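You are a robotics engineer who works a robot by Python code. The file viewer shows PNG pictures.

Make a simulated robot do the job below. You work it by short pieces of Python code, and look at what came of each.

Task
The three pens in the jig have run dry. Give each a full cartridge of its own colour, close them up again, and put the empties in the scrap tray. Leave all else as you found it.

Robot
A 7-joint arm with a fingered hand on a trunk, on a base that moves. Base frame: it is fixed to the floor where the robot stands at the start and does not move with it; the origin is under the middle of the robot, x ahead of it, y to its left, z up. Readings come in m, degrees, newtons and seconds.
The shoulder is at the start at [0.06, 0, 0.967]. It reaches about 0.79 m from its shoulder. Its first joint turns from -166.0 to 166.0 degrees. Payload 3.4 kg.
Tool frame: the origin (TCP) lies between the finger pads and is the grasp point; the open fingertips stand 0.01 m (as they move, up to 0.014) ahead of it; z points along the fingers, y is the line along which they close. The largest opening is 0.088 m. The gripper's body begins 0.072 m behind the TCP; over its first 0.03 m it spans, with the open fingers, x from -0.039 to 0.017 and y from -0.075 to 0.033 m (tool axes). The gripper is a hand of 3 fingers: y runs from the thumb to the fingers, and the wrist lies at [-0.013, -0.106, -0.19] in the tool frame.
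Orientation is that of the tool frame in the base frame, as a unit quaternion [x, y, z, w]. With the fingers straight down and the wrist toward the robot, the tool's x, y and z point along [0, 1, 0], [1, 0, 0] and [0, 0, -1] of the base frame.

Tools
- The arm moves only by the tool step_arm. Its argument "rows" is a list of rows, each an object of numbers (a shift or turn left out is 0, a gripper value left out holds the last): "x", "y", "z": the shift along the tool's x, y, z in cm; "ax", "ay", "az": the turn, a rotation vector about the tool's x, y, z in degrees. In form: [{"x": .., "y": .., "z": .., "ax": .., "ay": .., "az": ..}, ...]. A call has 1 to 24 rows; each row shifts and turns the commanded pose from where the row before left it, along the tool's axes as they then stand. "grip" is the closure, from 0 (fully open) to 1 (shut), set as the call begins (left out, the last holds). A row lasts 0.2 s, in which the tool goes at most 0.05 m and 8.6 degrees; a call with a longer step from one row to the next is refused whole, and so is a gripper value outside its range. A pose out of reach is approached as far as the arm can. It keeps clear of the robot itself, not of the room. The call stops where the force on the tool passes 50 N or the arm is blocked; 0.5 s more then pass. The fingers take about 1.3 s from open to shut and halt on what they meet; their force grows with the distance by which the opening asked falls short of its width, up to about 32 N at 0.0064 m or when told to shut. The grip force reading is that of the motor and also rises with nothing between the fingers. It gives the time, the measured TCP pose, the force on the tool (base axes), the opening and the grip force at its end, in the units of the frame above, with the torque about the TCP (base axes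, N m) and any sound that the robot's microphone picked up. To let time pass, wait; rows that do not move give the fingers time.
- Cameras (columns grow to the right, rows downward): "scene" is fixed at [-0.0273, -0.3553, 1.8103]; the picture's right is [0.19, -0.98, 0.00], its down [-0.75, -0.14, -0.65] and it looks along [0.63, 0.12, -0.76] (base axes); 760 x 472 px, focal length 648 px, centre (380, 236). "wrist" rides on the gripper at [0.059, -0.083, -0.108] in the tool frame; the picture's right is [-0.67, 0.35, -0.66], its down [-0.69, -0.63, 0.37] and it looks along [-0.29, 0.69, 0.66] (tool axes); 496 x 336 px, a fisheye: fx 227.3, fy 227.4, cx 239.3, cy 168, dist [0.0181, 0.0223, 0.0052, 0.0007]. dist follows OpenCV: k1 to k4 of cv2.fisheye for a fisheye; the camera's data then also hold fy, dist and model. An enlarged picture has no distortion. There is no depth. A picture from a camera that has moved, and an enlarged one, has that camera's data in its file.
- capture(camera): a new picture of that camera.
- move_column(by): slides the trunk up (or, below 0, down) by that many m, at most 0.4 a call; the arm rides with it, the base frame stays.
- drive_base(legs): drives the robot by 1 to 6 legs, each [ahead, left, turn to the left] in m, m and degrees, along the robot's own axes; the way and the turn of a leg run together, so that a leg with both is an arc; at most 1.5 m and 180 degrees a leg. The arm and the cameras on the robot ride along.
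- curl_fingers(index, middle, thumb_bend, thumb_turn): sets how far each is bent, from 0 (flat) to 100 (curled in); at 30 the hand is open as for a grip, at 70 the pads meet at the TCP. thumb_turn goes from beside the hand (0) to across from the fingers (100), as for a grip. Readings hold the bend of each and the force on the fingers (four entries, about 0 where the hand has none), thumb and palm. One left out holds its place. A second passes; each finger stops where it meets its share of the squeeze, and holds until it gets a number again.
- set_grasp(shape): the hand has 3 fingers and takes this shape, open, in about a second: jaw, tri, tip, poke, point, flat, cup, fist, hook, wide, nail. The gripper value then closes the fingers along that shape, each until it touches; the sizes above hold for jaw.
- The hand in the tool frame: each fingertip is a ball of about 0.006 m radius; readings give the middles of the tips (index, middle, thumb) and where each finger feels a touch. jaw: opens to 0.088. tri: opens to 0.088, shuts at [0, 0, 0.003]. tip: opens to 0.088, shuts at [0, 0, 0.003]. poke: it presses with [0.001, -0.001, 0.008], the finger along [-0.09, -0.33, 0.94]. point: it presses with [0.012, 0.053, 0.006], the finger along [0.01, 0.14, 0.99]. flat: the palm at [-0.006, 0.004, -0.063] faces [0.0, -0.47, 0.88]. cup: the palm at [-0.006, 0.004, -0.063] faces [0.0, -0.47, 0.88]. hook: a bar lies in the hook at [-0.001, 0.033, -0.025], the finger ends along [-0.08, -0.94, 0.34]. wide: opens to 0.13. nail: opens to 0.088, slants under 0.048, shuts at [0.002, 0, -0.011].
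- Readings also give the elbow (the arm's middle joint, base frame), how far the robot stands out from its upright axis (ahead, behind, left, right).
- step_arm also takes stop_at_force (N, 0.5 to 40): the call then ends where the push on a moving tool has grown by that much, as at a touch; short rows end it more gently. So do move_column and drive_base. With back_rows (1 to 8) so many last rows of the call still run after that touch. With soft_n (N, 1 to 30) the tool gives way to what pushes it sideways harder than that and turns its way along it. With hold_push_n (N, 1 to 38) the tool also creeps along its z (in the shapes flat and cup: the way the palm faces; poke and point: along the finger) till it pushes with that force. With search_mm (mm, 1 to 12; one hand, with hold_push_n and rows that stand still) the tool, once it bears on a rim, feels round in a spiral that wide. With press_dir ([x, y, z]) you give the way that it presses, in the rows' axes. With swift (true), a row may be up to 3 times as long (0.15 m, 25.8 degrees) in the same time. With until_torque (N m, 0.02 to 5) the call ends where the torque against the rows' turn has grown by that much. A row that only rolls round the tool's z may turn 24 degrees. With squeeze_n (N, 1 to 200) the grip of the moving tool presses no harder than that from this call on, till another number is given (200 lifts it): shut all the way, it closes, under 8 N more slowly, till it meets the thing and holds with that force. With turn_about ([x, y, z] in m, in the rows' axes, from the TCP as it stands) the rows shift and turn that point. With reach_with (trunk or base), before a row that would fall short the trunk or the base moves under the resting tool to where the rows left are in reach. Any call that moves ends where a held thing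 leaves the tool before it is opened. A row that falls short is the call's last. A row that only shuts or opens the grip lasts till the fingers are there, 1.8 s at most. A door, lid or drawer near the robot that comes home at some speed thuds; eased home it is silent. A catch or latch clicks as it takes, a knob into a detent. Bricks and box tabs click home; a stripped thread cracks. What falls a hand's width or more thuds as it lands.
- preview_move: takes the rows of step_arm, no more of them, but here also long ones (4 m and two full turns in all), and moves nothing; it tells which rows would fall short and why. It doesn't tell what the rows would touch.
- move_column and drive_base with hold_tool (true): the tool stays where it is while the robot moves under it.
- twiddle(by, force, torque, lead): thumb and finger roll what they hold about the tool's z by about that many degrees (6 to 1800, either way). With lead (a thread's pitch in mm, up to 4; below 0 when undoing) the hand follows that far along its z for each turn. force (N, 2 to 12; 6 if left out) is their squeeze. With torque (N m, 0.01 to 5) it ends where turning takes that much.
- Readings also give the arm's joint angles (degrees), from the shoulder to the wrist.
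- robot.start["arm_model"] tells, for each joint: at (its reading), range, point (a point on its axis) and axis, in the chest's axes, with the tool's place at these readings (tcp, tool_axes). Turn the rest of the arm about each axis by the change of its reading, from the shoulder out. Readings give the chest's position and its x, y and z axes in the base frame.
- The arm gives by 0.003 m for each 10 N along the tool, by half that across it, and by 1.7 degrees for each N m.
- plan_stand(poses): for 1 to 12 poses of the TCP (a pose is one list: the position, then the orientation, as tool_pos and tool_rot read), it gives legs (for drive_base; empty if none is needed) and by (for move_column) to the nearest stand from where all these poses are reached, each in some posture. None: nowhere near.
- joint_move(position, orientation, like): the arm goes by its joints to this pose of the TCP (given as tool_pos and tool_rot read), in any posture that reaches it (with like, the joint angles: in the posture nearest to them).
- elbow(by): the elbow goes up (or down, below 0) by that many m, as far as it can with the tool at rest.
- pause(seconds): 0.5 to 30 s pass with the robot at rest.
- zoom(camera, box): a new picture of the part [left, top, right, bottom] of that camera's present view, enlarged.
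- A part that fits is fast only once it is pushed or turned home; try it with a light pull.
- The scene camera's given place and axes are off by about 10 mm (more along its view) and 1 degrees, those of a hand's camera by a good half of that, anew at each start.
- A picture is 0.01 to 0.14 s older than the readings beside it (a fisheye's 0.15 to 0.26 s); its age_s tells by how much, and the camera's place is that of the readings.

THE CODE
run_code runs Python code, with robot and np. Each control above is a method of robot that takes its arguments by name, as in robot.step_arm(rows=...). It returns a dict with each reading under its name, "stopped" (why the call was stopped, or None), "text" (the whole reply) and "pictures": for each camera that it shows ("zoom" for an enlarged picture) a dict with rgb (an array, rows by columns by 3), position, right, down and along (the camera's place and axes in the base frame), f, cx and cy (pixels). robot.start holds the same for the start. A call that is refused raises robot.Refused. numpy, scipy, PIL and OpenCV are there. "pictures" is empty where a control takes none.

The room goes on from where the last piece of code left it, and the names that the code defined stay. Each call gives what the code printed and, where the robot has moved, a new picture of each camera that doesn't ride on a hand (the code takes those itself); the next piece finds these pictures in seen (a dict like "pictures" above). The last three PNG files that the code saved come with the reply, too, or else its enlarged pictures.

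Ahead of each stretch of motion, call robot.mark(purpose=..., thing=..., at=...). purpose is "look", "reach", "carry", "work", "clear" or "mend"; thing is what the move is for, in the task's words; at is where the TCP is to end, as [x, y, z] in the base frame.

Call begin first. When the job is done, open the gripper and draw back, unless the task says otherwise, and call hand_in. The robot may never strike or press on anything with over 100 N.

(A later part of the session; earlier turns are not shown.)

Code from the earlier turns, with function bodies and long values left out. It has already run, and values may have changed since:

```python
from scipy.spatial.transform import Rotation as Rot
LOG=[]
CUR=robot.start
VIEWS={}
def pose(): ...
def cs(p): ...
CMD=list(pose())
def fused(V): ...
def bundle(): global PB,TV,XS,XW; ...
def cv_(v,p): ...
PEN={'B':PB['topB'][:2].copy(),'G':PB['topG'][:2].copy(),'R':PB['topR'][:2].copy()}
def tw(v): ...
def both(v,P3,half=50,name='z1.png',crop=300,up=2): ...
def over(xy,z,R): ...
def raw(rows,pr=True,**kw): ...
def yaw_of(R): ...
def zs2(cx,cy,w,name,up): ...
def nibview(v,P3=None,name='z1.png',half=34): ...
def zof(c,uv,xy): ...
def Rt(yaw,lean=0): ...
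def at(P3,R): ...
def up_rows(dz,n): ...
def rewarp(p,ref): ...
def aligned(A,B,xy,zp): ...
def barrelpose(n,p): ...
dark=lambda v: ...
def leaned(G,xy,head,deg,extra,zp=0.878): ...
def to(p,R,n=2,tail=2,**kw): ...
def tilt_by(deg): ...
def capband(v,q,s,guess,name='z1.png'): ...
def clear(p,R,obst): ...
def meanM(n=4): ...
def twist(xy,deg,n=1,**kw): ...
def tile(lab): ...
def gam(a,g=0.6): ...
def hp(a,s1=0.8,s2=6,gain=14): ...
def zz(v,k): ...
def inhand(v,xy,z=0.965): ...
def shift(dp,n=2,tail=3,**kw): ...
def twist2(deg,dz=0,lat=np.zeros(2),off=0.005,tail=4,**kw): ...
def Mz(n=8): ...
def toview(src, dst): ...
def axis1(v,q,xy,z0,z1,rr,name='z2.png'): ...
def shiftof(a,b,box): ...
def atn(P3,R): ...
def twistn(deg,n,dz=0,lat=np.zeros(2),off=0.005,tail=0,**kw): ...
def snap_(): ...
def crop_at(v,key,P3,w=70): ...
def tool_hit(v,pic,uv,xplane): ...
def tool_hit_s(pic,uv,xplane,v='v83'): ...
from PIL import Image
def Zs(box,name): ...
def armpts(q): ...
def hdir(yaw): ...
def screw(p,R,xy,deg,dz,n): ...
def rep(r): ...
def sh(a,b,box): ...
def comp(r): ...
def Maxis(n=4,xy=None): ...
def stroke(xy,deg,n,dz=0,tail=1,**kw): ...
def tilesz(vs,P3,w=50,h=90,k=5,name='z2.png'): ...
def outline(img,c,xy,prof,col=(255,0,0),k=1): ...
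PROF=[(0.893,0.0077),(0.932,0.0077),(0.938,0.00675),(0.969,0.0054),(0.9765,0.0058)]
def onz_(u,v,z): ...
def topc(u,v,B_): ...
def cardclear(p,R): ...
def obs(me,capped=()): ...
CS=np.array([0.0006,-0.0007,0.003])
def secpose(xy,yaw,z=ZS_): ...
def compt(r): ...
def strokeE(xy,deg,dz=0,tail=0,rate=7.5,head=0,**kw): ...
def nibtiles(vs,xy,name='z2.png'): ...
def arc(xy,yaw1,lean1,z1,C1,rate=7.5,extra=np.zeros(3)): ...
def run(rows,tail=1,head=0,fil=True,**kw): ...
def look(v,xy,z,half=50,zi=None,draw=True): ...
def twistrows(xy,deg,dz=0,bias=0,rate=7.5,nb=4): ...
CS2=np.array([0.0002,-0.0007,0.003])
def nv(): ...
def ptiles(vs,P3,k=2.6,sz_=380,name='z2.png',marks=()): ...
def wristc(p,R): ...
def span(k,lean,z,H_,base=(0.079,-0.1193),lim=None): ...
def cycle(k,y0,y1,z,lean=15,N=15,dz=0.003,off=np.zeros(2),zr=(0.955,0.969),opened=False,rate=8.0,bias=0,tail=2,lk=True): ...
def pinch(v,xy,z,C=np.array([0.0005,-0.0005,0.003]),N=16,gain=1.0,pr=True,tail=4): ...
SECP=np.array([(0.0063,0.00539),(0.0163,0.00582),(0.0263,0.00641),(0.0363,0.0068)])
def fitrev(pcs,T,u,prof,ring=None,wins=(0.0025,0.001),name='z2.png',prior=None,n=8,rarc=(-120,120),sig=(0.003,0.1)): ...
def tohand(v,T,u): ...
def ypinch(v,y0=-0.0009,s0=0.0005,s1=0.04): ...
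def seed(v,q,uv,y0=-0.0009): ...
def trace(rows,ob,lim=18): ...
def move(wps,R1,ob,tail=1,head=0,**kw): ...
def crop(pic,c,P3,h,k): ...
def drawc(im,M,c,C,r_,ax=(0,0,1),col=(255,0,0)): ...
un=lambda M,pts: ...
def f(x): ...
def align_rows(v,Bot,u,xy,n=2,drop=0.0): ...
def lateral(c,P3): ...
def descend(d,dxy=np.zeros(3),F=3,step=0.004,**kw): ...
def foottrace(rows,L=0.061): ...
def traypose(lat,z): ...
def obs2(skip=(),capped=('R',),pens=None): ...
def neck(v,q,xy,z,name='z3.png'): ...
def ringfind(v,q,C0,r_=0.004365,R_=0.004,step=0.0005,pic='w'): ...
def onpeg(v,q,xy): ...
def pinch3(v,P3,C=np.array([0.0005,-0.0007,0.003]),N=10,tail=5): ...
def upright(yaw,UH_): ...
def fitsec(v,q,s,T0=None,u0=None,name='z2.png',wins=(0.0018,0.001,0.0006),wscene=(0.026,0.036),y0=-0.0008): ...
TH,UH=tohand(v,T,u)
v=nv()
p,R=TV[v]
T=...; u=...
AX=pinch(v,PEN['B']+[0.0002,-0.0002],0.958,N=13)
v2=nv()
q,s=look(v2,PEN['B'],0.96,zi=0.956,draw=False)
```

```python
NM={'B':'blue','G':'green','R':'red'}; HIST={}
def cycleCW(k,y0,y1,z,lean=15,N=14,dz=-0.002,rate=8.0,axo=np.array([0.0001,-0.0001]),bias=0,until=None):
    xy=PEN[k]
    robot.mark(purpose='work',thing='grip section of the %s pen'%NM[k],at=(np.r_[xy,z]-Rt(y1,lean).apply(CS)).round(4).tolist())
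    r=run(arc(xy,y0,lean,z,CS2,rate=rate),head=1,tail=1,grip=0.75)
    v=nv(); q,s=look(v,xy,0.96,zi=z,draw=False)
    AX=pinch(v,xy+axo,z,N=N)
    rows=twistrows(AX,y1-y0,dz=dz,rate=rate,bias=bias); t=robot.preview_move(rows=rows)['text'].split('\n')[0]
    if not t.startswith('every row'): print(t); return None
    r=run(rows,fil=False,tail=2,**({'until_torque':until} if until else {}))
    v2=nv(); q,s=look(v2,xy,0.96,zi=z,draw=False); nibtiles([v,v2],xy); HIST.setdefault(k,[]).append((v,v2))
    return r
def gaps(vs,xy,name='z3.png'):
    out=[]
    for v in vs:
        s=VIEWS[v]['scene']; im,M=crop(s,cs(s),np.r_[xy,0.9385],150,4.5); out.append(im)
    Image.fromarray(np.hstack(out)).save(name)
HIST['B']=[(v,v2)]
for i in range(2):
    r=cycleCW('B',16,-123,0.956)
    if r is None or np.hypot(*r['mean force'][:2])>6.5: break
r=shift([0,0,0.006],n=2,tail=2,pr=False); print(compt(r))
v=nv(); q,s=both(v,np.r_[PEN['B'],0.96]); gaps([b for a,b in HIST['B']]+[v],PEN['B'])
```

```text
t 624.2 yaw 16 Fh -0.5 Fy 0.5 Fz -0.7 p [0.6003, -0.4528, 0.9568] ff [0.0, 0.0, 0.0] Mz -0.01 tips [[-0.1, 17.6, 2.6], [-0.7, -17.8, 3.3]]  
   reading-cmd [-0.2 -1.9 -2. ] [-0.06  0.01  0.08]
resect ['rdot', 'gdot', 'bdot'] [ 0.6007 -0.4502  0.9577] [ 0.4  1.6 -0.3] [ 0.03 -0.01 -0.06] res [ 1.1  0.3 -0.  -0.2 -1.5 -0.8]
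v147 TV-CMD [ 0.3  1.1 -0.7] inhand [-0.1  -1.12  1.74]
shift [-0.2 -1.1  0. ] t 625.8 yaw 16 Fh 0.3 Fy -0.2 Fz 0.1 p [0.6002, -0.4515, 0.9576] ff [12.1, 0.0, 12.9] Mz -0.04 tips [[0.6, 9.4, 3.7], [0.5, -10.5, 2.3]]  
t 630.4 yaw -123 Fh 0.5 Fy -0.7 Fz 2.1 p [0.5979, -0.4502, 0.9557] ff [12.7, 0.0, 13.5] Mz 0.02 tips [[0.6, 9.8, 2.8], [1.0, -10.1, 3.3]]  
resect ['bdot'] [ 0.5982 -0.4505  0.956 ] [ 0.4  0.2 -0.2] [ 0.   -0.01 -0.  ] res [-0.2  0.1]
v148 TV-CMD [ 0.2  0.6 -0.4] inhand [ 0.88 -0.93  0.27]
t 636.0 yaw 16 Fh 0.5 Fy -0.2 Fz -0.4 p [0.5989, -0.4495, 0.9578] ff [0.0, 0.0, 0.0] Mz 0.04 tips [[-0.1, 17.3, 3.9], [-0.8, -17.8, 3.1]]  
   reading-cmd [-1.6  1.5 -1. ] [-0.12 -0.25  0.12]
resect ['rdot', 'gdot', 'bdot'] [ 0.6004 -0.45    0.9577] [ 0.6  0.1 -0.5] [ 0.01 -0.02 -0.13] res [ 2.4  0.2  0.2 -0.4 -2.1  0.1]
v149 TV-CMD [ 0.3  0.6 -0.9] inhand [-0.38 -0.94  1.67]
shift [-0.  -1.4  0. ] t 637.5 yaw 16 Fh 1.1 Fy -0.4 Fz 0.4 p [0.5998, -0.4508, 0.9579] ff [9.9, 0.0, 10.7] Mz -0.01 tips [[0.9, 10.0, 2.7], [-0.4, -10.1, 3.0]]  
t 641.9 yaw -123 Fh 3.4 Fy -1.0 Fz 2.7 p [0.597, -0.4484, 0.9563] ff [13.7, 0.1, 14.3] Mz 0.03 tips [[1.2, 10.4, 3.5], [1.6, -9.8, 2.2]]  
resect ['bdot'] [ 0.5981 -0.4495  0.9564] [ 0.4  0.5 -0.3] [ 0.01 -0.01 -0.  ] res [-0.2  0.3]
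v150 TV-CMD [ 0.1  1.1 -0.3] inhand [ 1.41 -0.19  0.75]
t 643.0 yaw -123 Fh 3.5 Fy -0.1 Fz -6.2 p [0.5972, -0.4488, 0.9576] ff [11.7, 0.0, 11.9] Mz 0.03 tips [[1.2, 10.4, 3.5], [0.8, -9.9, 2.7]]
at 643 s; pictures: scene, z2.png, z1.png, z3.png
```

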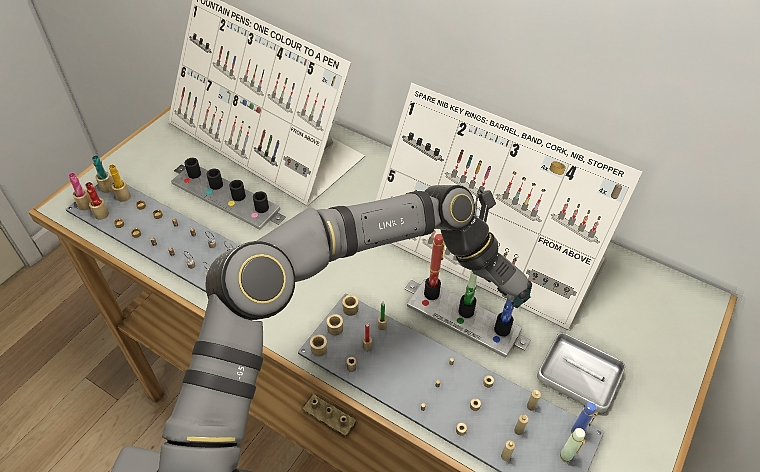

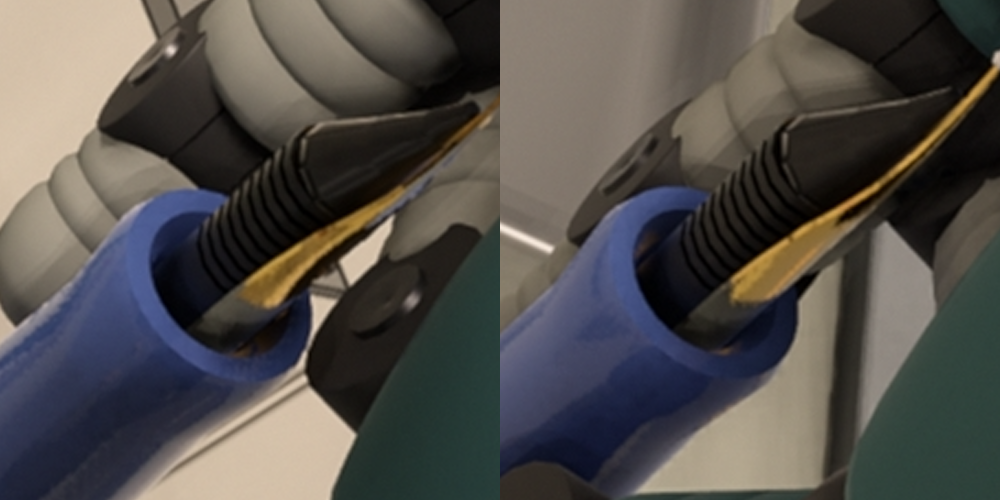

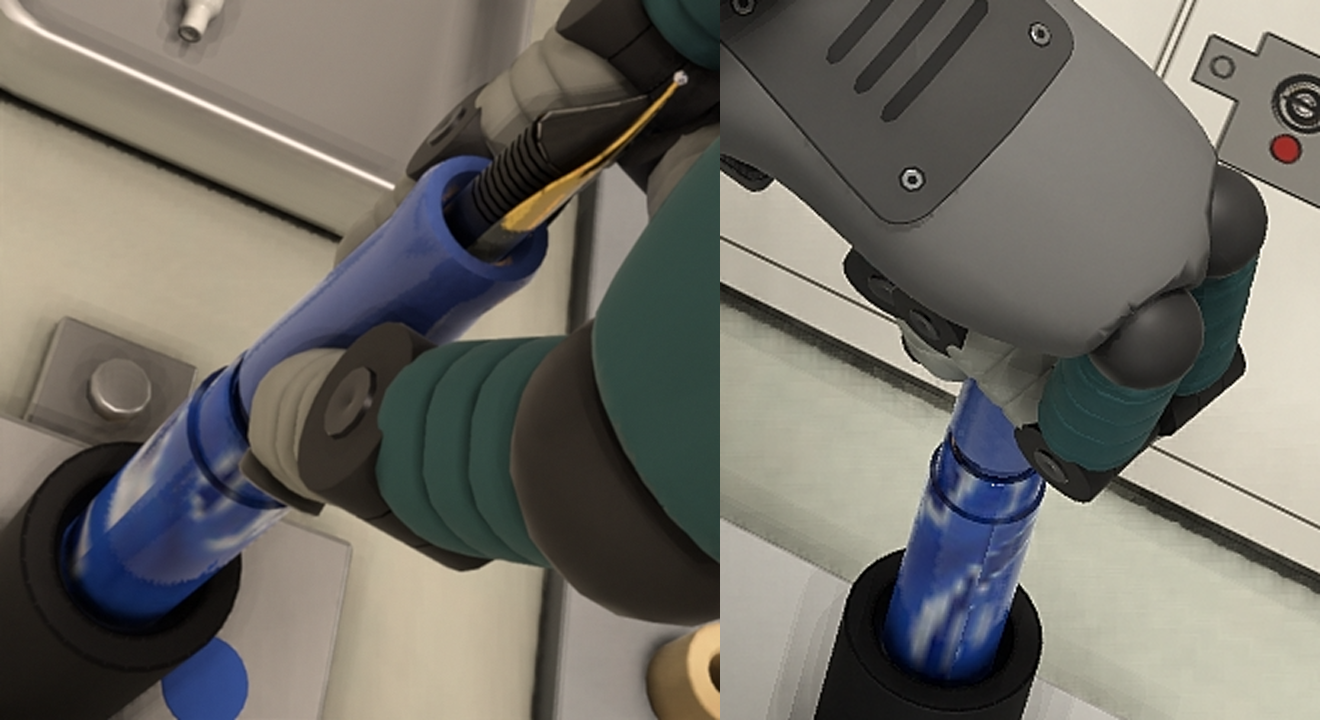

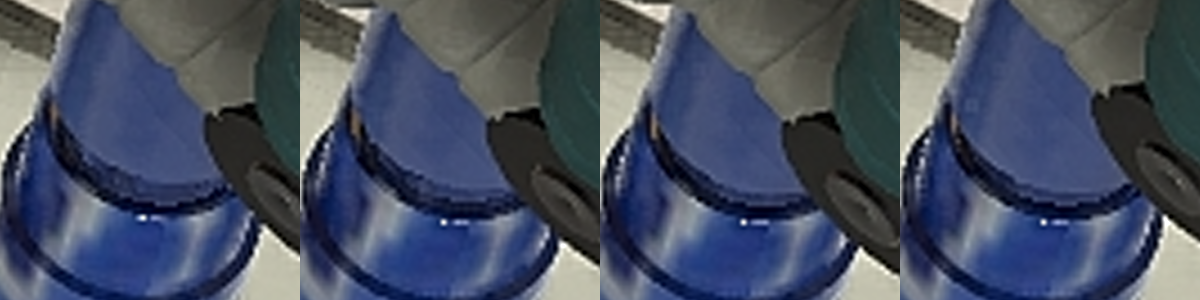

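```python
for i in range(6):
    r=cycleCW('B',16,-123,0.9555,dz=-0.001)
    if r is None or np.hypot(*r['mean force'][:2])>6 or r.get('heard') or abs(r['fingertips'][2][0]-0.0005)>0.003: break
gaps([b for a,b in HIST['B']][-5:],PEN['B']); print(len(HIST['B']))
```

```text
t 649.3 yaw 16 Fh 0.3 Fy 0.5 Fz -0.4 p [0.599, -0.4503, 0.9566] ff [0.0, 0.0, 0.0] Mz -0.02 tips [[0.7, 16.3, 3.4], [0.1, -18.5, 3.2]]  
   reading-cmd [-1.5  0.6 -1.7] [ 0.03 -0.06  0.07]
resect ['rdot', 'gdot', 'bdot'] [ 0.6005 -0.4497  0.9568] [ 0.6  0.9 -0.5] [ 0.02 -0.02 -0.11] res [ 2.1  0.5  0.1 -0.5 -2.1 -0.3]
v152 TV-CMD [ 0.3  1.1 -1.2] inhand [-0.54 -1.05  1.18]
shift [-0.  -1.7  0. ] t 650.8 yaw 16 Fh -0.1 Fy 0.1 Fz 0.0 p [0.5992, -0.4529, 0.9572] ff [13.1, 0.0, 13.1] Mz -0.02 tips [[1.1, 10.5, 2.5], [1.2, -10.4, 2.2]]  
t 655.3 yaw -123 Fh 2.4 Fy 1.1 Fz 0.8 p [0.5978, -0.4489, 0.9566] ff [14.0, 0.0, 12.8] Mz 0.06 tips [[1.1, 10.5, 2.5], [2.4, -10.5, 2.9]]  
resect ['bdot'] [ 0.5982 -0.4493  0.9565] [ 0.6  1.  -0.5] [ 0.02 -0.02 -0.01] res [-0.4  0.7]
v153 TV-CMD [ 0.2  1.9 -0.5] inhand [1.28 0.07 1.38]
t 660.7 yaw 16 Fh -0.3 Fy 0.1 Fz -0.1 p [0.5992, -0.4494, 0.9575] ff [0.0, 0.0, 0.1] Mz 0.01 tips [[1.1, 16.5, 3.6], [0.1, -18.5, 2.5]]  
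   reading-cmd [-1.3  1.6 -0.8] [0.14 0.28 0.11]
resect ['rdot', 'gdot', 'bdot'] [ 0.6005 -0.449   0.9575] [ 0.7  1.1 -0.3] [ 0.02 -0.01 -0.08] res [ 1.4  0.5  0.  -0.4 -1.5 -0.5]
v154 TV-CMD [ 0.3  1.7 -0.7] inhand [-1.41 -1.31  1.7 ]
shift [-0.1 -2.4  0. ] t 662.2 yaw 16 Fh 0.3 Fy 1.1 Fz 0.2 p [0.5997, -0.4522, 0.9573] ff [7.3, 0.0, 5.2] Mz 0.0 tips [[0.5, 9.7, 4.0], [0.5, -10.8, 2.0]]  
t 666.6 yaw -123 Fh 2.1 Fy -0.4 Fz 0.5 p [0.5976, -0.4518, 0.9561] ff [12.6, 0.0, 13.7] Mz -0.01 tips [[1.2, 8.1, 4.3], [1.6, -10.3, 1.6]]  
resect ['bdot'] [ 0.5978 -0.4504  0.9567] [ 0.1  1.1 -0.3] [ 0.02 -0.   -0.01] res [0.  0.7]
v155 TV-CMD [-0.2  1.3 -0.4] inhand [ 1.   -1.13  1.54]
t 672.0 yaw 16 Fh 0.1 Fy -0.3 Fz -0.1 p [0.5996, -0.4492, 0.9583] ff [0.0, 0.1, 0.1] Mz 0.01 tips [[0.2, 17.4, 3.9], [1.0, -18.4, 2.5]]  
   reading-cmd [-0.9  1.8 -0. ] [-0.07 -0.    0.15]
resect ['rdot', 'gdot', 'bdot'] [ 0.6007 -0.4494  0.9577] [ 0.8  0.5 -0.2] [ 0.03 -0.03 -0.14] res [ 2.6 -0.   0.2 -0.6 -2.3  0.2]
v156 TV-CMD [ 0.5  1.2 -0.7] inhand [-1.02 -1.42  1.98]
shift [-0.3 -2.   0. ] t 673.5 yaw 16 Fh 0.5 Fy -0.1 Fz 0.1 p [0.5969, -0.4507, 0.9569] ff [10.3, 0.1, 10.8] Mz -0.01 tips [[2.2, 10.3, 3.3], [1.6, -8.8, 1.9]]  
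t 677.9 yaw -123 Fh 2.7 Fy -2.3 Fz 0.1 p [0.5972, -0.45, 0.9572] ff [11.1, 0.0, 13.0] Mz 0.03 tips [[1.1, 9.6, 1.1], [1.3, -10.0, 2.3]]  
resect ['bdot'] [ 0.5981 -0.45    0.9569] [ 0.2  0.7 -0.2] [ 0.01 -0.01 -0.  ] res [-0.1  0.4]
v157 TV-CMD [ 0.2  1.3 -0.4] inhand [ 0.93 -0.6   1.75]
t 683.3 yaw 16 Fh 0.0 Fy -0.5 Fz 0.1 p [0.5979, -0.4494, 0.9575] ff [0.1, 0.0, 0.1] Mz 0.04 tips [[0.1, 17.4, 3.6], [-0.3, -18.1, 2.8]]  
   reading-cmd [-2.6  1.5 -0.8] [-0.05 -0.14 -0.03]
resect ['rdot', 'gdot', 'bdot'] [ 0.5998 -0.4496  0.9582] [0.3 0.9 0.2] [ 0.04 -0.02 -0.11] res [ 1.9 -0.4  0.1 -0.6 -1.8  0.4]
v158 TV-CMD [-0.1  1.1 -0. ] inhand [-1.21 -0.5   2.44]
shift [ 0.6 -1.8  0. ] t 684.7 yaw 16 Fh 0.1 Fy -0.2 Fz 0.2 p [0.5988, -0.4526, 0.9576] ff [13.2, 0.0, 13.8] Mz 0.01 tips [[0.1, 10.1, 2.6], [0.4, -8.7, 1.9]]  
t 689.0 yaw -123 Fh 0.2 Fy -1.0 Fz 0.2 p [0.5973, -0.4478, 0.9574] ff [13.3, 0.0, 13.9] Mz 0.01 tips [[0.3, 10.9, 3.1], [1.7, -9.8, 1.9]]  
resect ['bdot'] [ 0.5979 -0.4499  0.9571] [-0.1  0.   0.1] [0. 0. 0.] res [0.1 0. ]
v159 TV-CMD [-0.5  1.2 -0.1] inhand [ 1.1  -0.64  1.97]
t 694.7 yaw 16 Fh 0.5 Fy 0.1 Fz -0.2 p [0.5984, -0.4519, 0.9588] ff [0.0, 0.0, 0.1] Mz -0.01 tips [[-0.7, 16.8, 3.5], [0.4, -17.1, 2.5]]  
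   reading-cmd [-2.1 -0.9  0.5] [ 0.2  -0.08  0.38]
resect ['rdot', 'gdot', 'bdot'] [ 0.5989 -0.4502  0.9581] [-0.4  1.3 -0.2] [ 0.02  0.01 -0.02] res [ 0.3  0.3 -0.2 -0.2 -0.8 -0.4]
v160 TV-CMD [-1.1  1.  -0.3] inhand [-0.88  0.55  2.49]
shift [ 1.5 -1.2  0. ] t 696.8 yaw 16 Fh -0.2 Fy -0.8 Fz 0.1 p [0.6009, -0.4526, 0.9582] ff [12.4, 0.0, 14.6] Mz 0.0 tips [[1.9, 8.9, 3.2], [-0.4, -10.0, 2.8]]  
t 701.1 yaw -122 Fh 17.2 Fy -8.1 Fz 0.1 p [0.6067, -0.4468, 0.9583] ff [31.5, 0.3, 0.0] Mz 0.12 tips [[3.4, -2.1, 0.4], [-2.3, -2.9, 1.3]]  
resect ['bdot'] [ 0.6056 -0.4482  0.9563] [ 2.5  1.3 -1.4] [ 0.03 -0.06 -0.01] res [-1.7  1. ]
v161 TV-CMD [ 6.3  2.8 -1.2] inhand [-4.17  4.96 -0.38]
8
at 701 s; pictures: scene, z1.png, z2.png, z3.png
```

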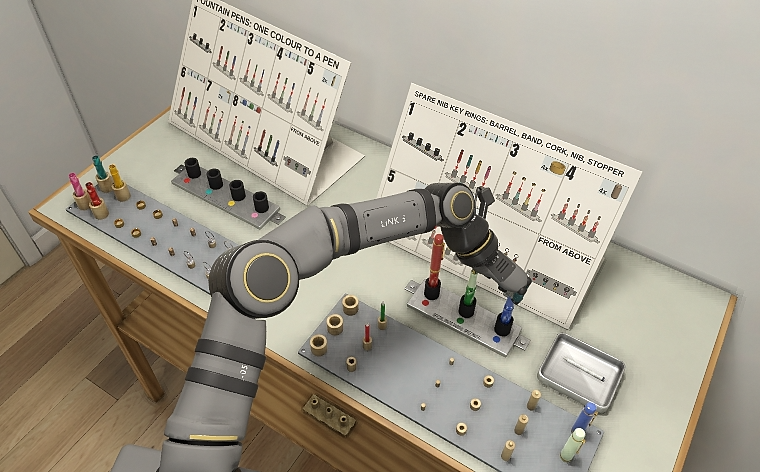

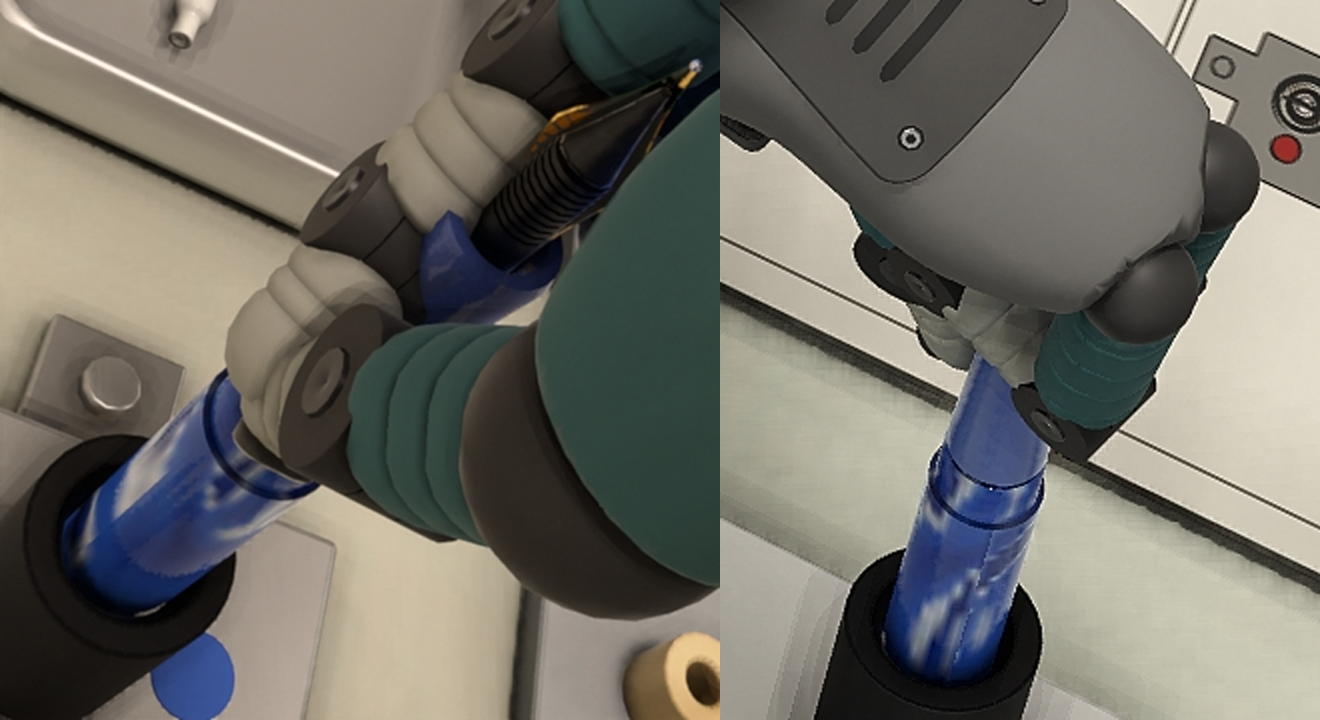

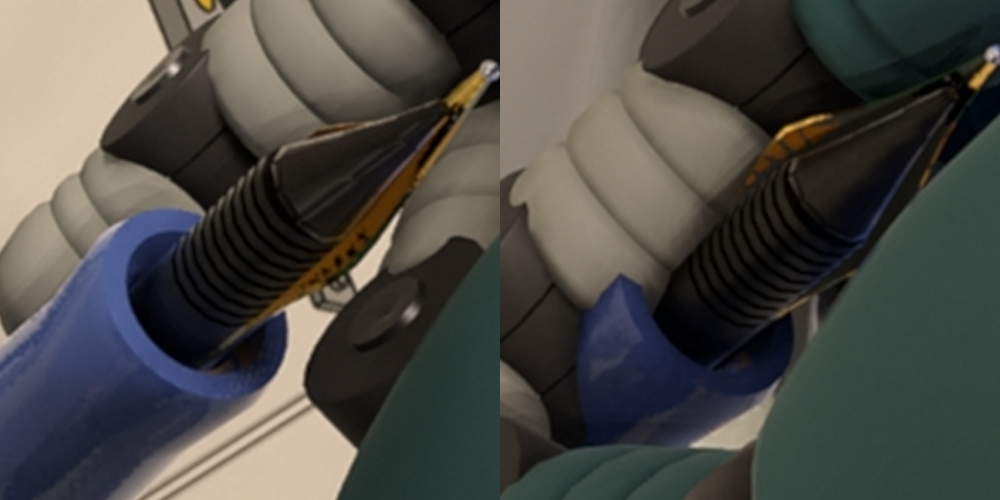

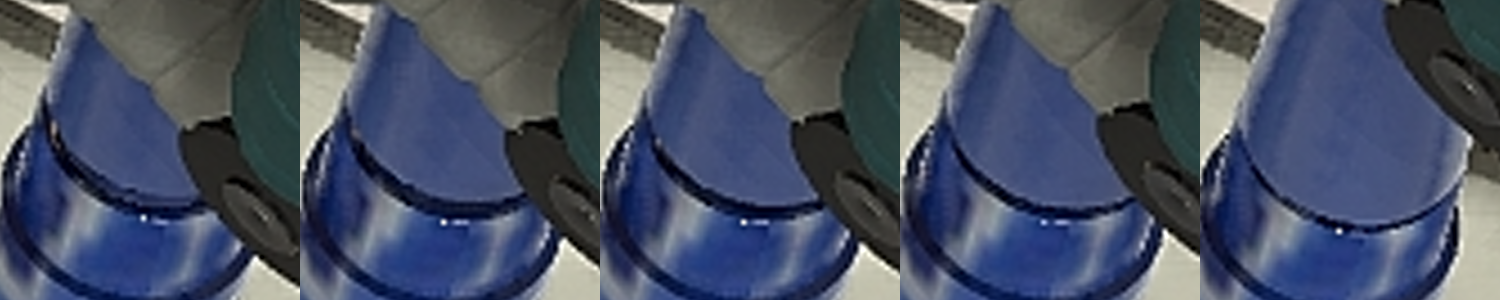

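```python
robot.mark(purpose='mend',thing='grip section of the blue pen',at=CMD[0].round(4).tolist())
r=raw([{}]*2,pr=False,grip=0.75); print(compt(r),r['wrist_force'])
v=nv(); q,s=look(v,PEN['B'],0.96,zi=0.9555)
gaps([b for a,b in HIST['B']][-4:-1]+[v,'v96'],PEN['B'],'z2.png')
```

```text
t 704.1 yaw -121 Fh 2.7 Fy -2.5 Fz 2.4 p [0.6069, -0.4463, 0.9591] ff [0.6, 2.6, 0.0] Mz -0.05 tips [[0.2, 19.9, 3.1], [0.0, -18.6, 2.4]]   [-0.8, 0.6, 1.6]
resect ['bdot'] [ 0.606  -0.4467  0.9564] [ 2.9  2.3 -1.8] [ 0.05 -0.07 -0.02] res [-2.   1.6]
v162 TV-CMD [ 6.6  4.3 -1. ] inhand [-3.77  6.41 -0.15]
at 704 s; pictures: scene, z1.png, z3.png, z2.png
```

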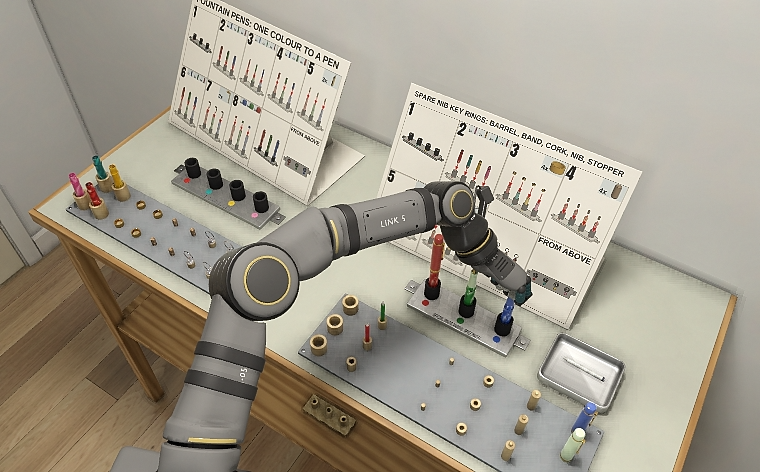

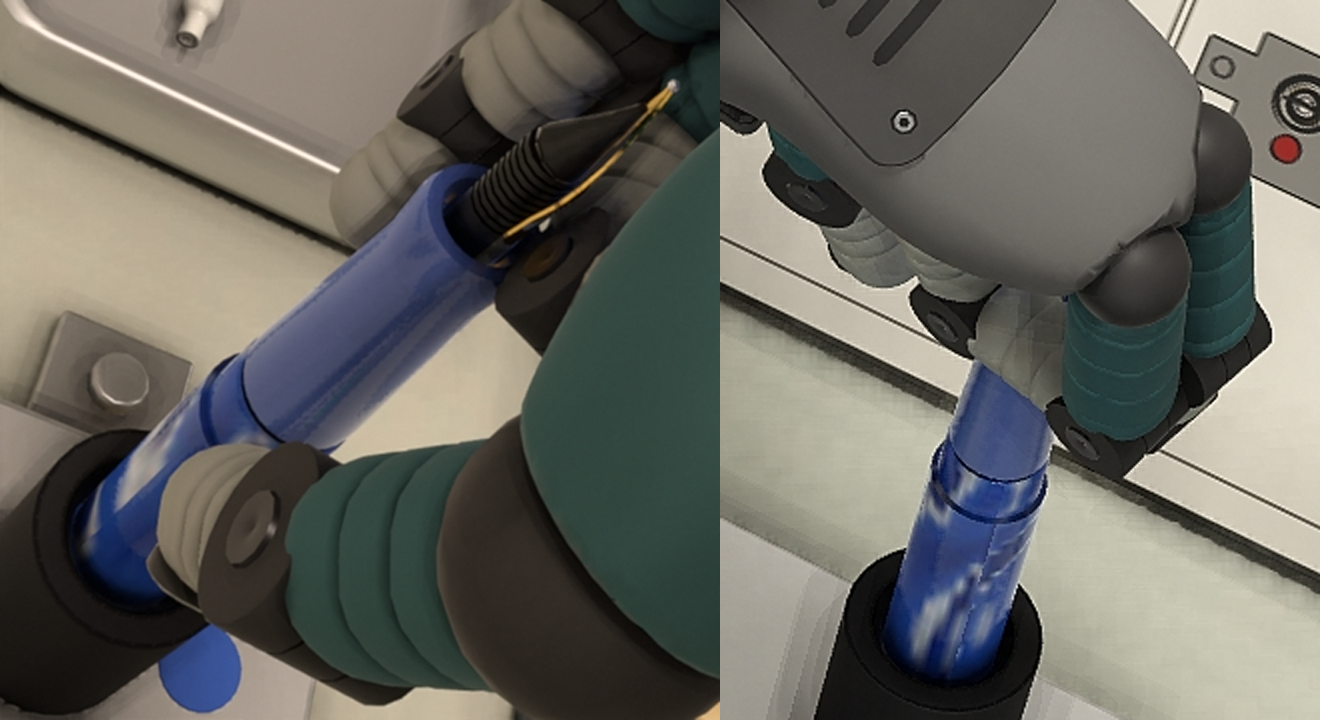

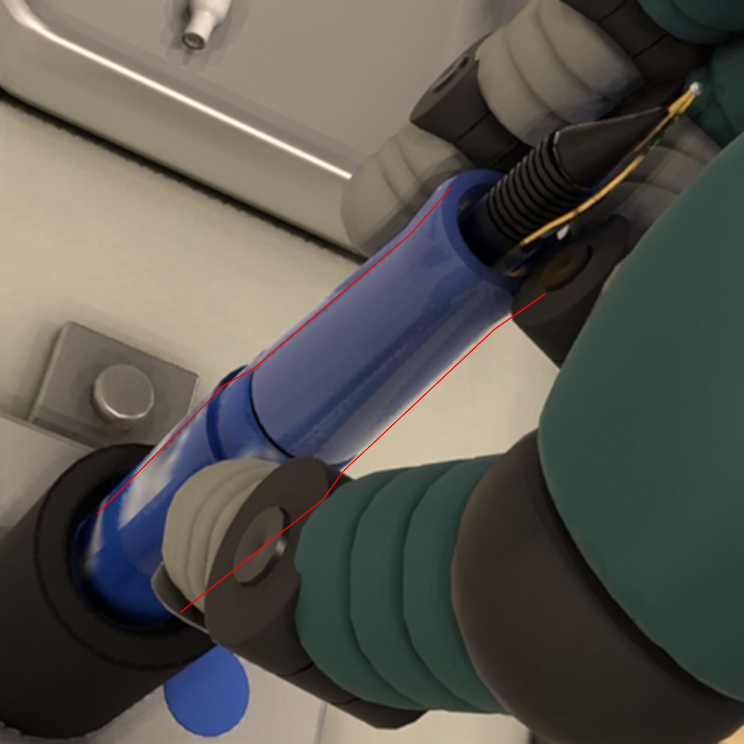

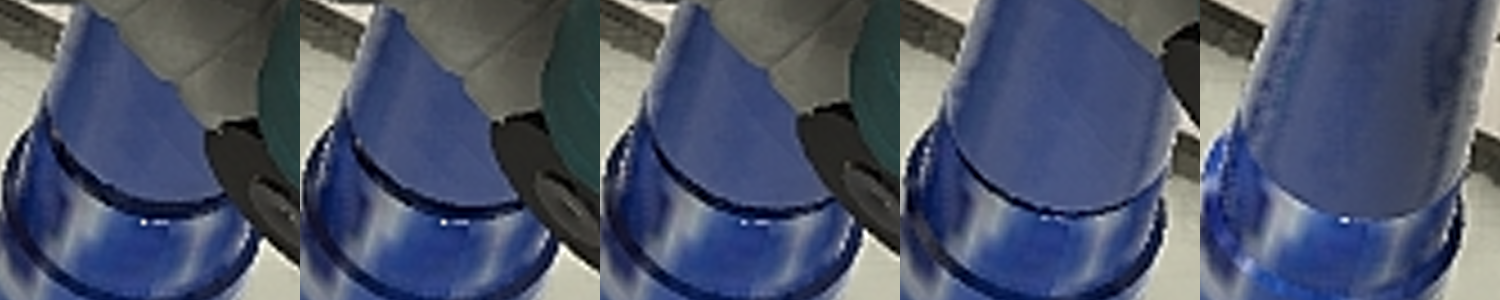

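```python
r=shift(-0.0015*hdir(-123),n=2,tail=3,pr=False); print(compt(r)); print((pose()[0]-CMD[0])*1000,yaw_of(CMD[1]),(pose()[1]*CMD[1].inv()).as_rotvec(degrees=True))
```

```text
t 705.9 yaw -123 Fh -0.0 Fy 0.0 Fz 0.1 p [0.5965, -0.4495, 0.9565] ff [0.0, 0.1, 0.0] Mz 0.01 tips [[-0.9, 17.3, 3.7], [0.2, -16.2, 2.5]]  
[-1.6267  0.6862 -0.9426] -122.92341318387562 [ 0.1929 -0.1097  0.3918]
at 706 s; pictures: scene
```

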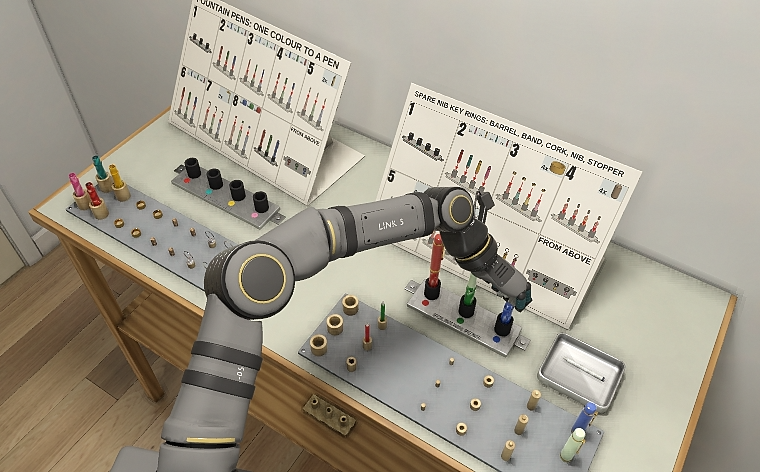

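```python
import inspect
v=nv(); q,s=look(v,PEN['B'],0.96,zi=0.9555)
print(CUR['text'])
gaps(['v150','v155','v159','v161',v],PEN['B'],'z2.png')
```

```text
resect ['bdot'] [ 0.597  -0.4479  0.9567] [-0.2  1.5 -0.3] [ 0.03  0.   -0.01] res [0.2 0.9]
v163 TV-CMD [-1.2  2.3 -0.8] inhand [2.99 0.6  2.02]
clock: 705.9
tool_pos: [0.5965, -0.4495, 0.9565]
tool_rot: [0.952, -0.278, 0.126, 0.035]
wrist_force: [-0.1, 0.4, 0.3]
mean force: [-0.02, 0.01, 0.11]
moment: [0.01, 0.01, 0.01]
finger_gap: 0.0231
grasp_force: 0.1
shape: tip
bend: [59.0, 93.0, 59.0, 100.0]
finger forces: [0.0, 0.1, 0.0, 0.0, 0.0, 0.1]
fingertips: [[-0.0009, 0.0173, 0.0037], [-0.0083, -0.0028, -0.0393], [0.0002, -0.0162, 0.0025]]
joint angles: [-7.4, 61.0, -57.5, 69.8, 11.0, 56.2, 96.8]
elbow: [0.3771, -0.1177, 1.2026]
joints allow a turn about the tool's z of: [30.0, -90.0]
trunk travel left (down, up): [-0.565, 0.025]
robot x, y, heading: [0.0797, -0.1176, -0.0]
stands out: [0.612, 0.276, 0.27, 0.363]
chest position: [0.0801, -0.1198, 1.0912]
chest axes: [[1.0, 0.0, -0.0001], [0.0, 1.0, -0.0002], [0.0001, 0.0002, 1.0]]
at 706 s; pictures: z1.png, z3.png, z2.png
```

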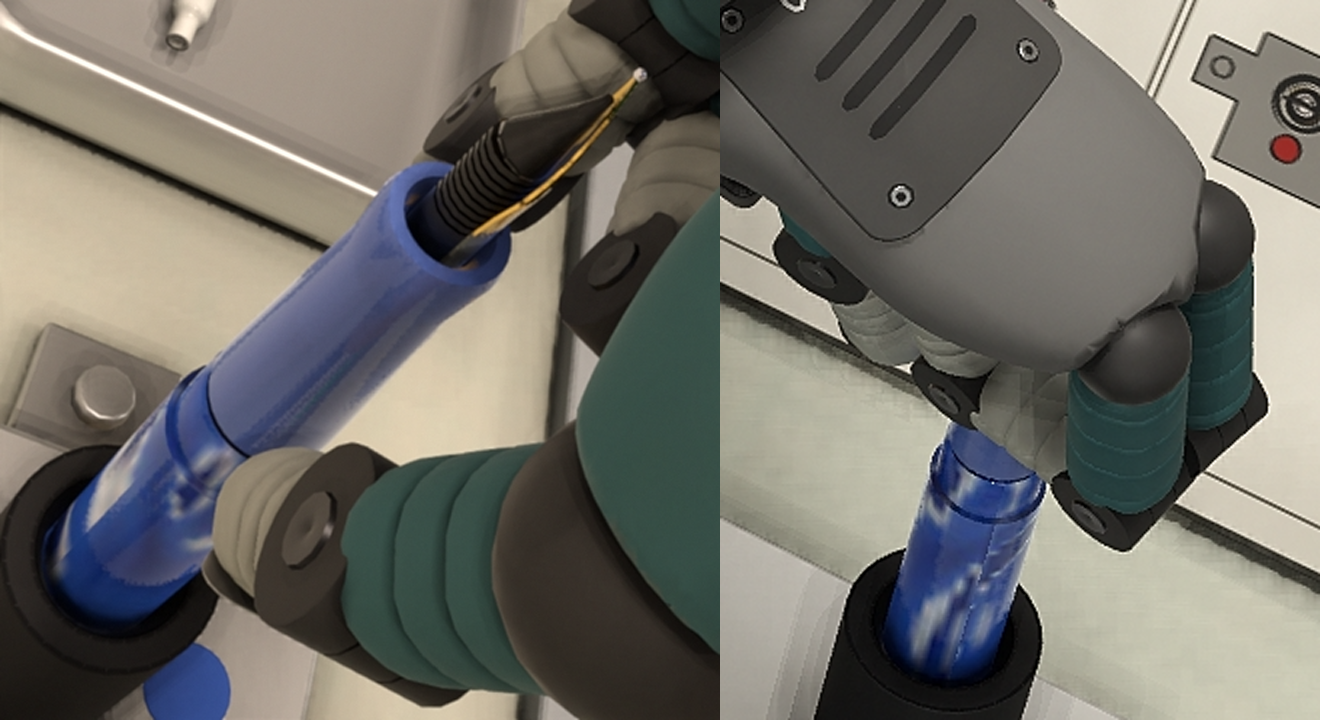

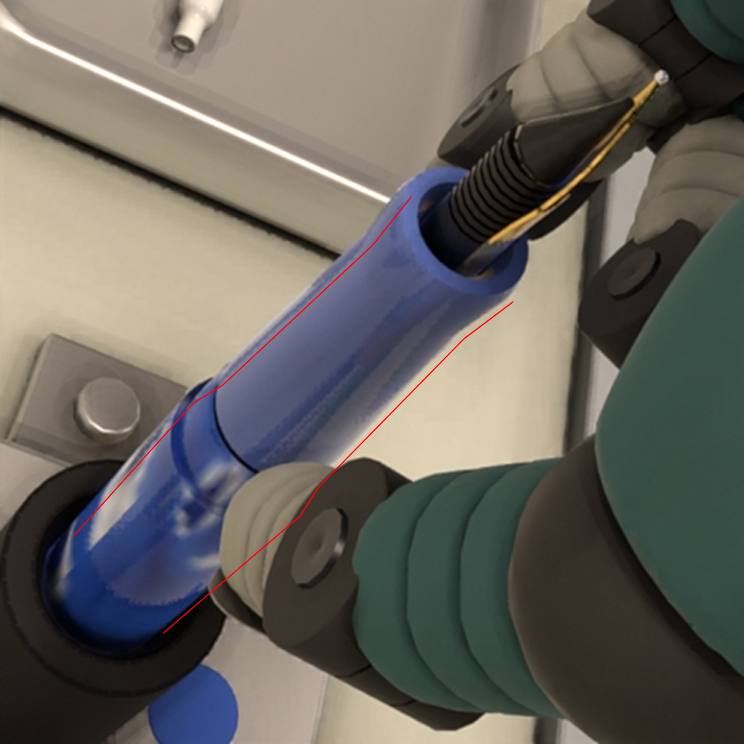

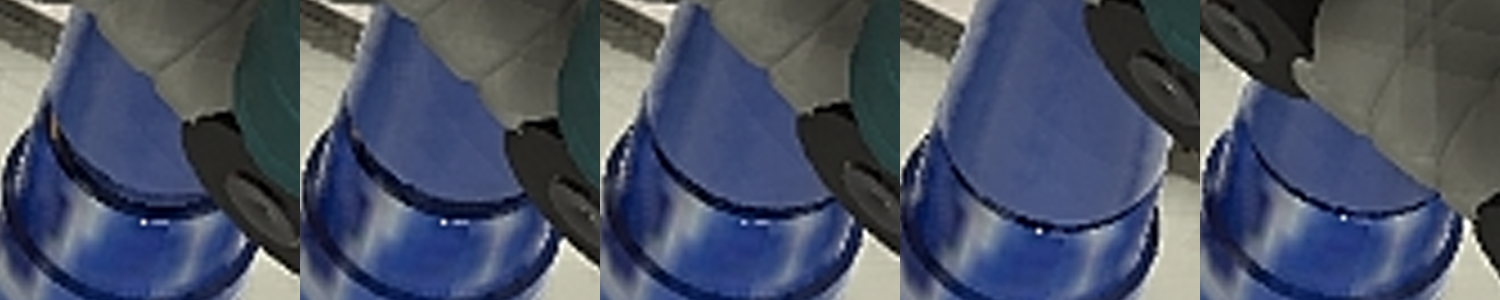

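```python
def rebase(r,keep=None):
    """after a call that stopped early: take the commanded pose from the reading"""
    CMD[0]=np.array(r['tool_pos'],float); CMD[1]=Rot.from_quat(r['tool_rot'])
def regrip(k,y0,z,lean=15,rate=8.0,g0=0.75,head=1,tail=3,y1=None,fit=True,zr=(0.957,0.969)):
    xy=PEN[k]
    robot.mark(purpose='work',thing='grip section of the %s pen'%NM[k],at=(np.r_[xy,z]-Rt(y0 if y1 is None else y1,lean).apply(CS)).round(4).tolist())
    rows=arc(xy,y0,lean,z,CS2,rate=rate); n=len(rows)+head+tail
    assert n<=24,n
    r=run(rows,head=head,tail=tail,grip=g0)
    v=nv(); q,s=look(v,xy,0.96,zi=z,draw=False); a=xy
    if fit:
        try: a=axis1(v,q,xy,zr[0],zr[1],(np.interp(zr[0],*np.array(PROF).T),np.interp(zr[1],*np.array(PROF).T)))
        except Exception as e: print('no fit',e)
        if np.linalg.norm(a-xy)>0.0015: print('edge fit off',a-xy); a=xy
    return v,(a+xy)/2
def pinchg(v,xy,z,N=14,g=0.895,C=np.array([0.0005,-0.0005,0.003]),tail=4):
    p,R=TV[v]; d=np.r_[xy,z]-(p+R.apply(C)); d[2]=0; AXc=np.array(xy)-(p-CMD[0])[:2]
    r=shift(d,n=1,tail=tail,pr=False,grip=g,squeeze_n=N); print('shift',np.round(d*1000,1),compt(r),'gap',r['finger_gap'],'gf',r['grasp_force'])
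    return AXc,r
v,a=regrip('B',16,0.9555,rate=8.0,head=0,y1=-123)
AX,r=pinchg(v,a,0.9555)
```

```text
t 710.3 yaw 16 Fh -0.0 Fy 0.1 Fz -0.2 p [0.5963, -0.4505, 0.9572] ff [0.0, 0.0, 0.0] Mz 0.01 tips [[-0.9, 17.3, 3.7], [0.2, -18.2, 1.8]]  
   reading-cmd [-4.2  0.5 -1.1] [ 0.21 -0.18 -0.12]
resect ['rdot', 'gdot', 'bdot'] [ 0.5977 -0.4498  0.9574] [-0.7  0.8 -0.3] [0.   0.02 0.02] res [-0.4  0.4 -0.3 -0.1 -0.1 -0.3]
v164 TV-CMD [-1.9  1.1 -0.7] inhand [-1.41  1.62  1.6 ]
fit [ 0.5995 -0.4506  0.957 ] [ 0.5995 -0.4506  0.969 ] dia mm [11.3371 12.5413] n 48 inl 33 tilt [0. 0.]
shift [ 2.6 -1.7  0. ] t 711.9 yaw 16 Fh -0.1 Fy 0.1 Fz 0.0 p [0.6003, -0.4518, 0.9575] ff [7.6, 0.1, 7.0] Mz 0.02 tips [[0.7, 9.2, 3.6], [-0.1, -10.8, 2.2]]   gap 0.0088 gf 4.4
at 712 s; pictures: scene, z1.png, z2.png
```

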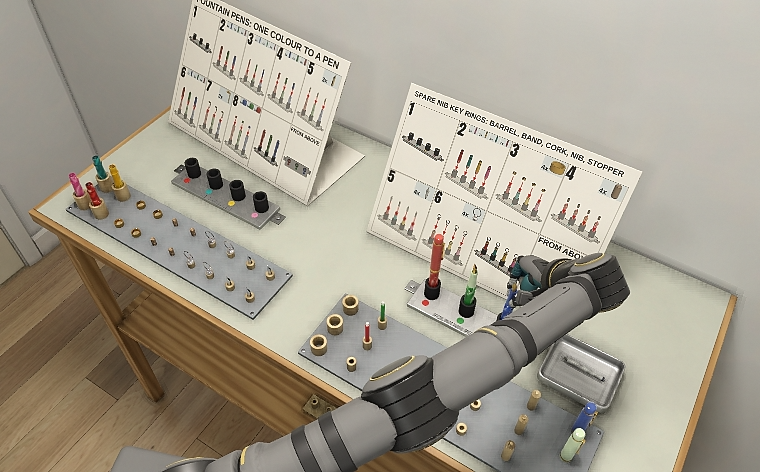

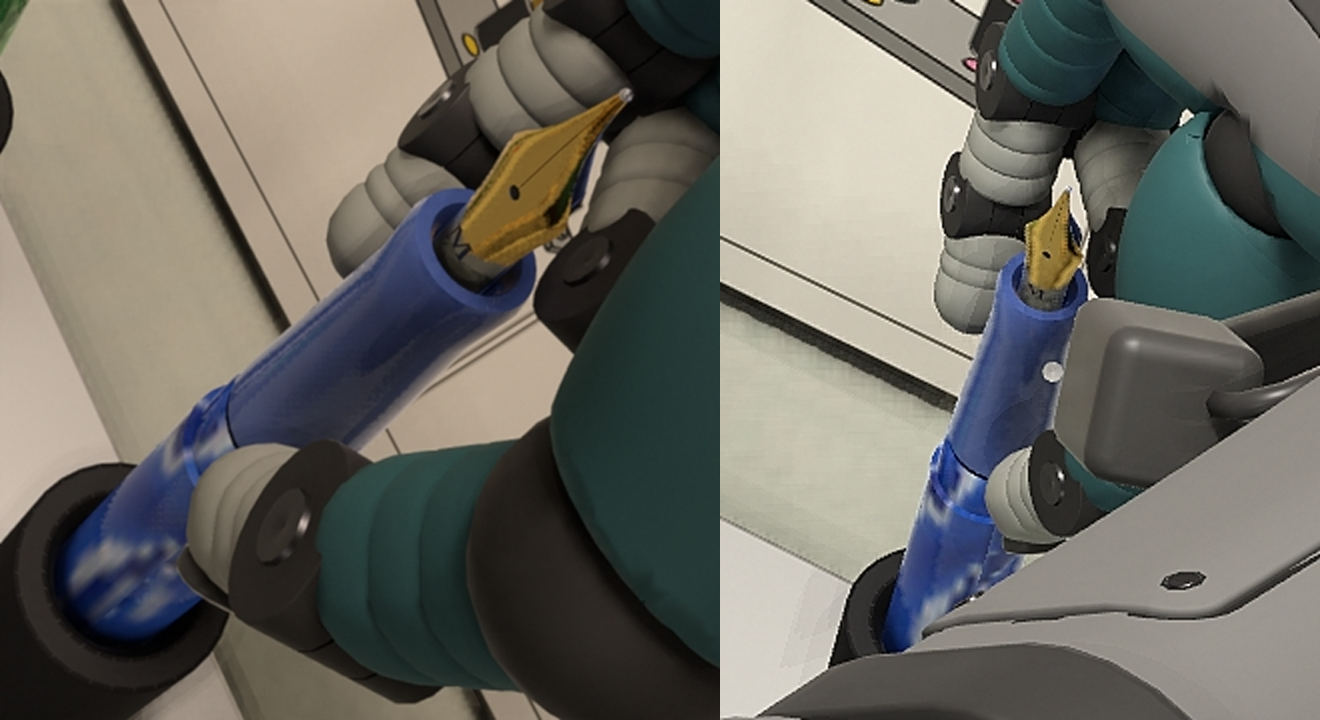

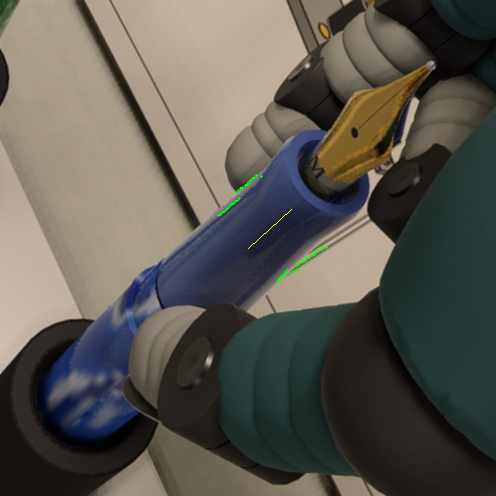

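```python
print(AX, tw([0.0005,-0.0007,0.003]), CMD[0], CUR['tool_pos'])
v=nv(); q,s=look(v,PEN['B'],0.96,zi=0.9555,draw=True)
print(fused(VIEWS[v])[0])
for L in LOG[-16:]:
    print(L['clock'],L['tool_pos'],L['finger forces'],L['finger_gap'],L['grasp_force'],L['moment'],L.get('mean force'))
```

```text
[ 0.6014 -0.4515] [ 0.6012 -0.4516  0.9553] [ 0.6022 -0.4526  0.9581] [0.6003, -0.4518, 0.9575]
resect ['rdot', 'gdot', 'bdot'] [ 0.6006 -0.4511  0.9575] [-0.5  0.8 -0.5] [0.   0.01 0.  ] res [ 0.   0.6 -0.2 -0.1 -0.4 -0.5]
v165 TV-CMD [-1.6  1.5 -0.6] inhand [ 0.63 -0.83  2.27]
[ 0.5999 -0.4513  0.9579]
660.7 [0.5992, -0.4494, 0.9575] [0.0, 0.0, 0.1, 0.1, 0.1, 0.0] 0.0219 0.1 [0.0, 0.01, 0.01] None
662.2 [0.5997, -0.4522, 0.9573] [7.3, 0.0, 0.0, 0.0, 5.2, 0.0] 0.0078 8.5 [0.01, 0.01, 0.0] [0.95, 0.55, 0.16]
666.6 [0.5976, -0.4518, 0.9561] [12.6, 0.0, 0.0, 0.0, 13.7, 0.1] 0.0077 14.4 [-0.02, -0.01, -0.01] [1.96, -0.83, 0.48]
672.0 [0.5996, -0.4492, 0.9583] [0.0, 0.1, 0.1, 0.0, 0.1, 0.1] 0.021 0.0 [-0.01, 0.0, 0.01] None
673.5 [0.5969, -0.4507, 0.9569] [10.3, 0.1, 0.1, 0.1, 10.8, 0.0] 0.0103 6.2 [0.03, 0.0, -0.01] [-0.24, 0.44, 0.11]
677.9 [0.5972, -0.45, 0.9572] [11.1, 0.0, 0.0, 0.0, 13.0, 0.0] 0.012 14.4 [0.0, -0.03, 0.03] [3.55, 0.43, 0.13]
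683.3 [0.5979, -0.4494, 0.9575] [0.1, 0.0, 0.0, 0.0, 0.1, 0.0] 0.0203 0.1 [0.0, 0.04, 0.04] None
684.7 [0.5988, -0.4526, 0.9576] [13.2, 0.0, 0.1, 0.0, 13.8, 0.0] 0.0073 14.2 [0.04, -0.02, 0.01] [-0.23, 0.0, 0.19]
689.0 [0.5973, -0.4478, 0.9574] [13.3, 0.0, 0.0, 0.0, 13.9, 0.0] 0.0081 14.2 [-0.02, -0.03, 0.01] [0.72, 0.74, 0.24]
694.7 [0.5984, -0.4519, 0.9588] [0.0, 0.0, 0.0, 0.1, 0.1, 0.0] 0.0207 0.0 [0.0, 0.01, -0.01] None
696.8 [0.6009, -0.4526, 0.9582] [12.4, 0.0, 0.1, 0.0, 14.6, 0.1] 0.0063 14.0 [-0.01, 0.01, 0.0] [-0.66, -0.44, 0.11]
701.1 [0.6067, -0.4468, 0.9583] [31.5, 0.3, 0.0, 0.0, 0.0, 0.0] 0.0035 14.3 [0.12, 0.13, 0.12] [18.88, -2.23, 0.11]
704.1 [0.6069, -0.4463, 0.9591] [0.6, 2.6, 0.1, 0.1, 0.0, 0.0] 0.0264 0.1 [-0.01, 0.03, -0.05] [3.61, 0.69, 2.39]
705.9 [0.5965, -0.4495, 0.9565] [0.0, 0.1, 0.0, 0.0, 0.0, 0.1] 0.0231 0.1 [0.01, 0.01, 0.01] [-0.02, 0.01, 0.11]
710.3 [0.5963, -0.4505, 0.9572] [0.0, 0.0, 0.1, 0.0, 0.0, 0.0] 0.0231 0.0 [0.02, -0.01, 0.01] [0.07, 0.0, -0.25]
711.9 [0.6003, -0.4518, 0.9575] [7.6, 0.1, 0.1, 0.0, 7.0, 0.0] 0.0088 4.4 [-0.01, -0.02, 0.02] [0.14, -0.03, 0.03]
at 712 s; pictures: z1.png, z3.png
```

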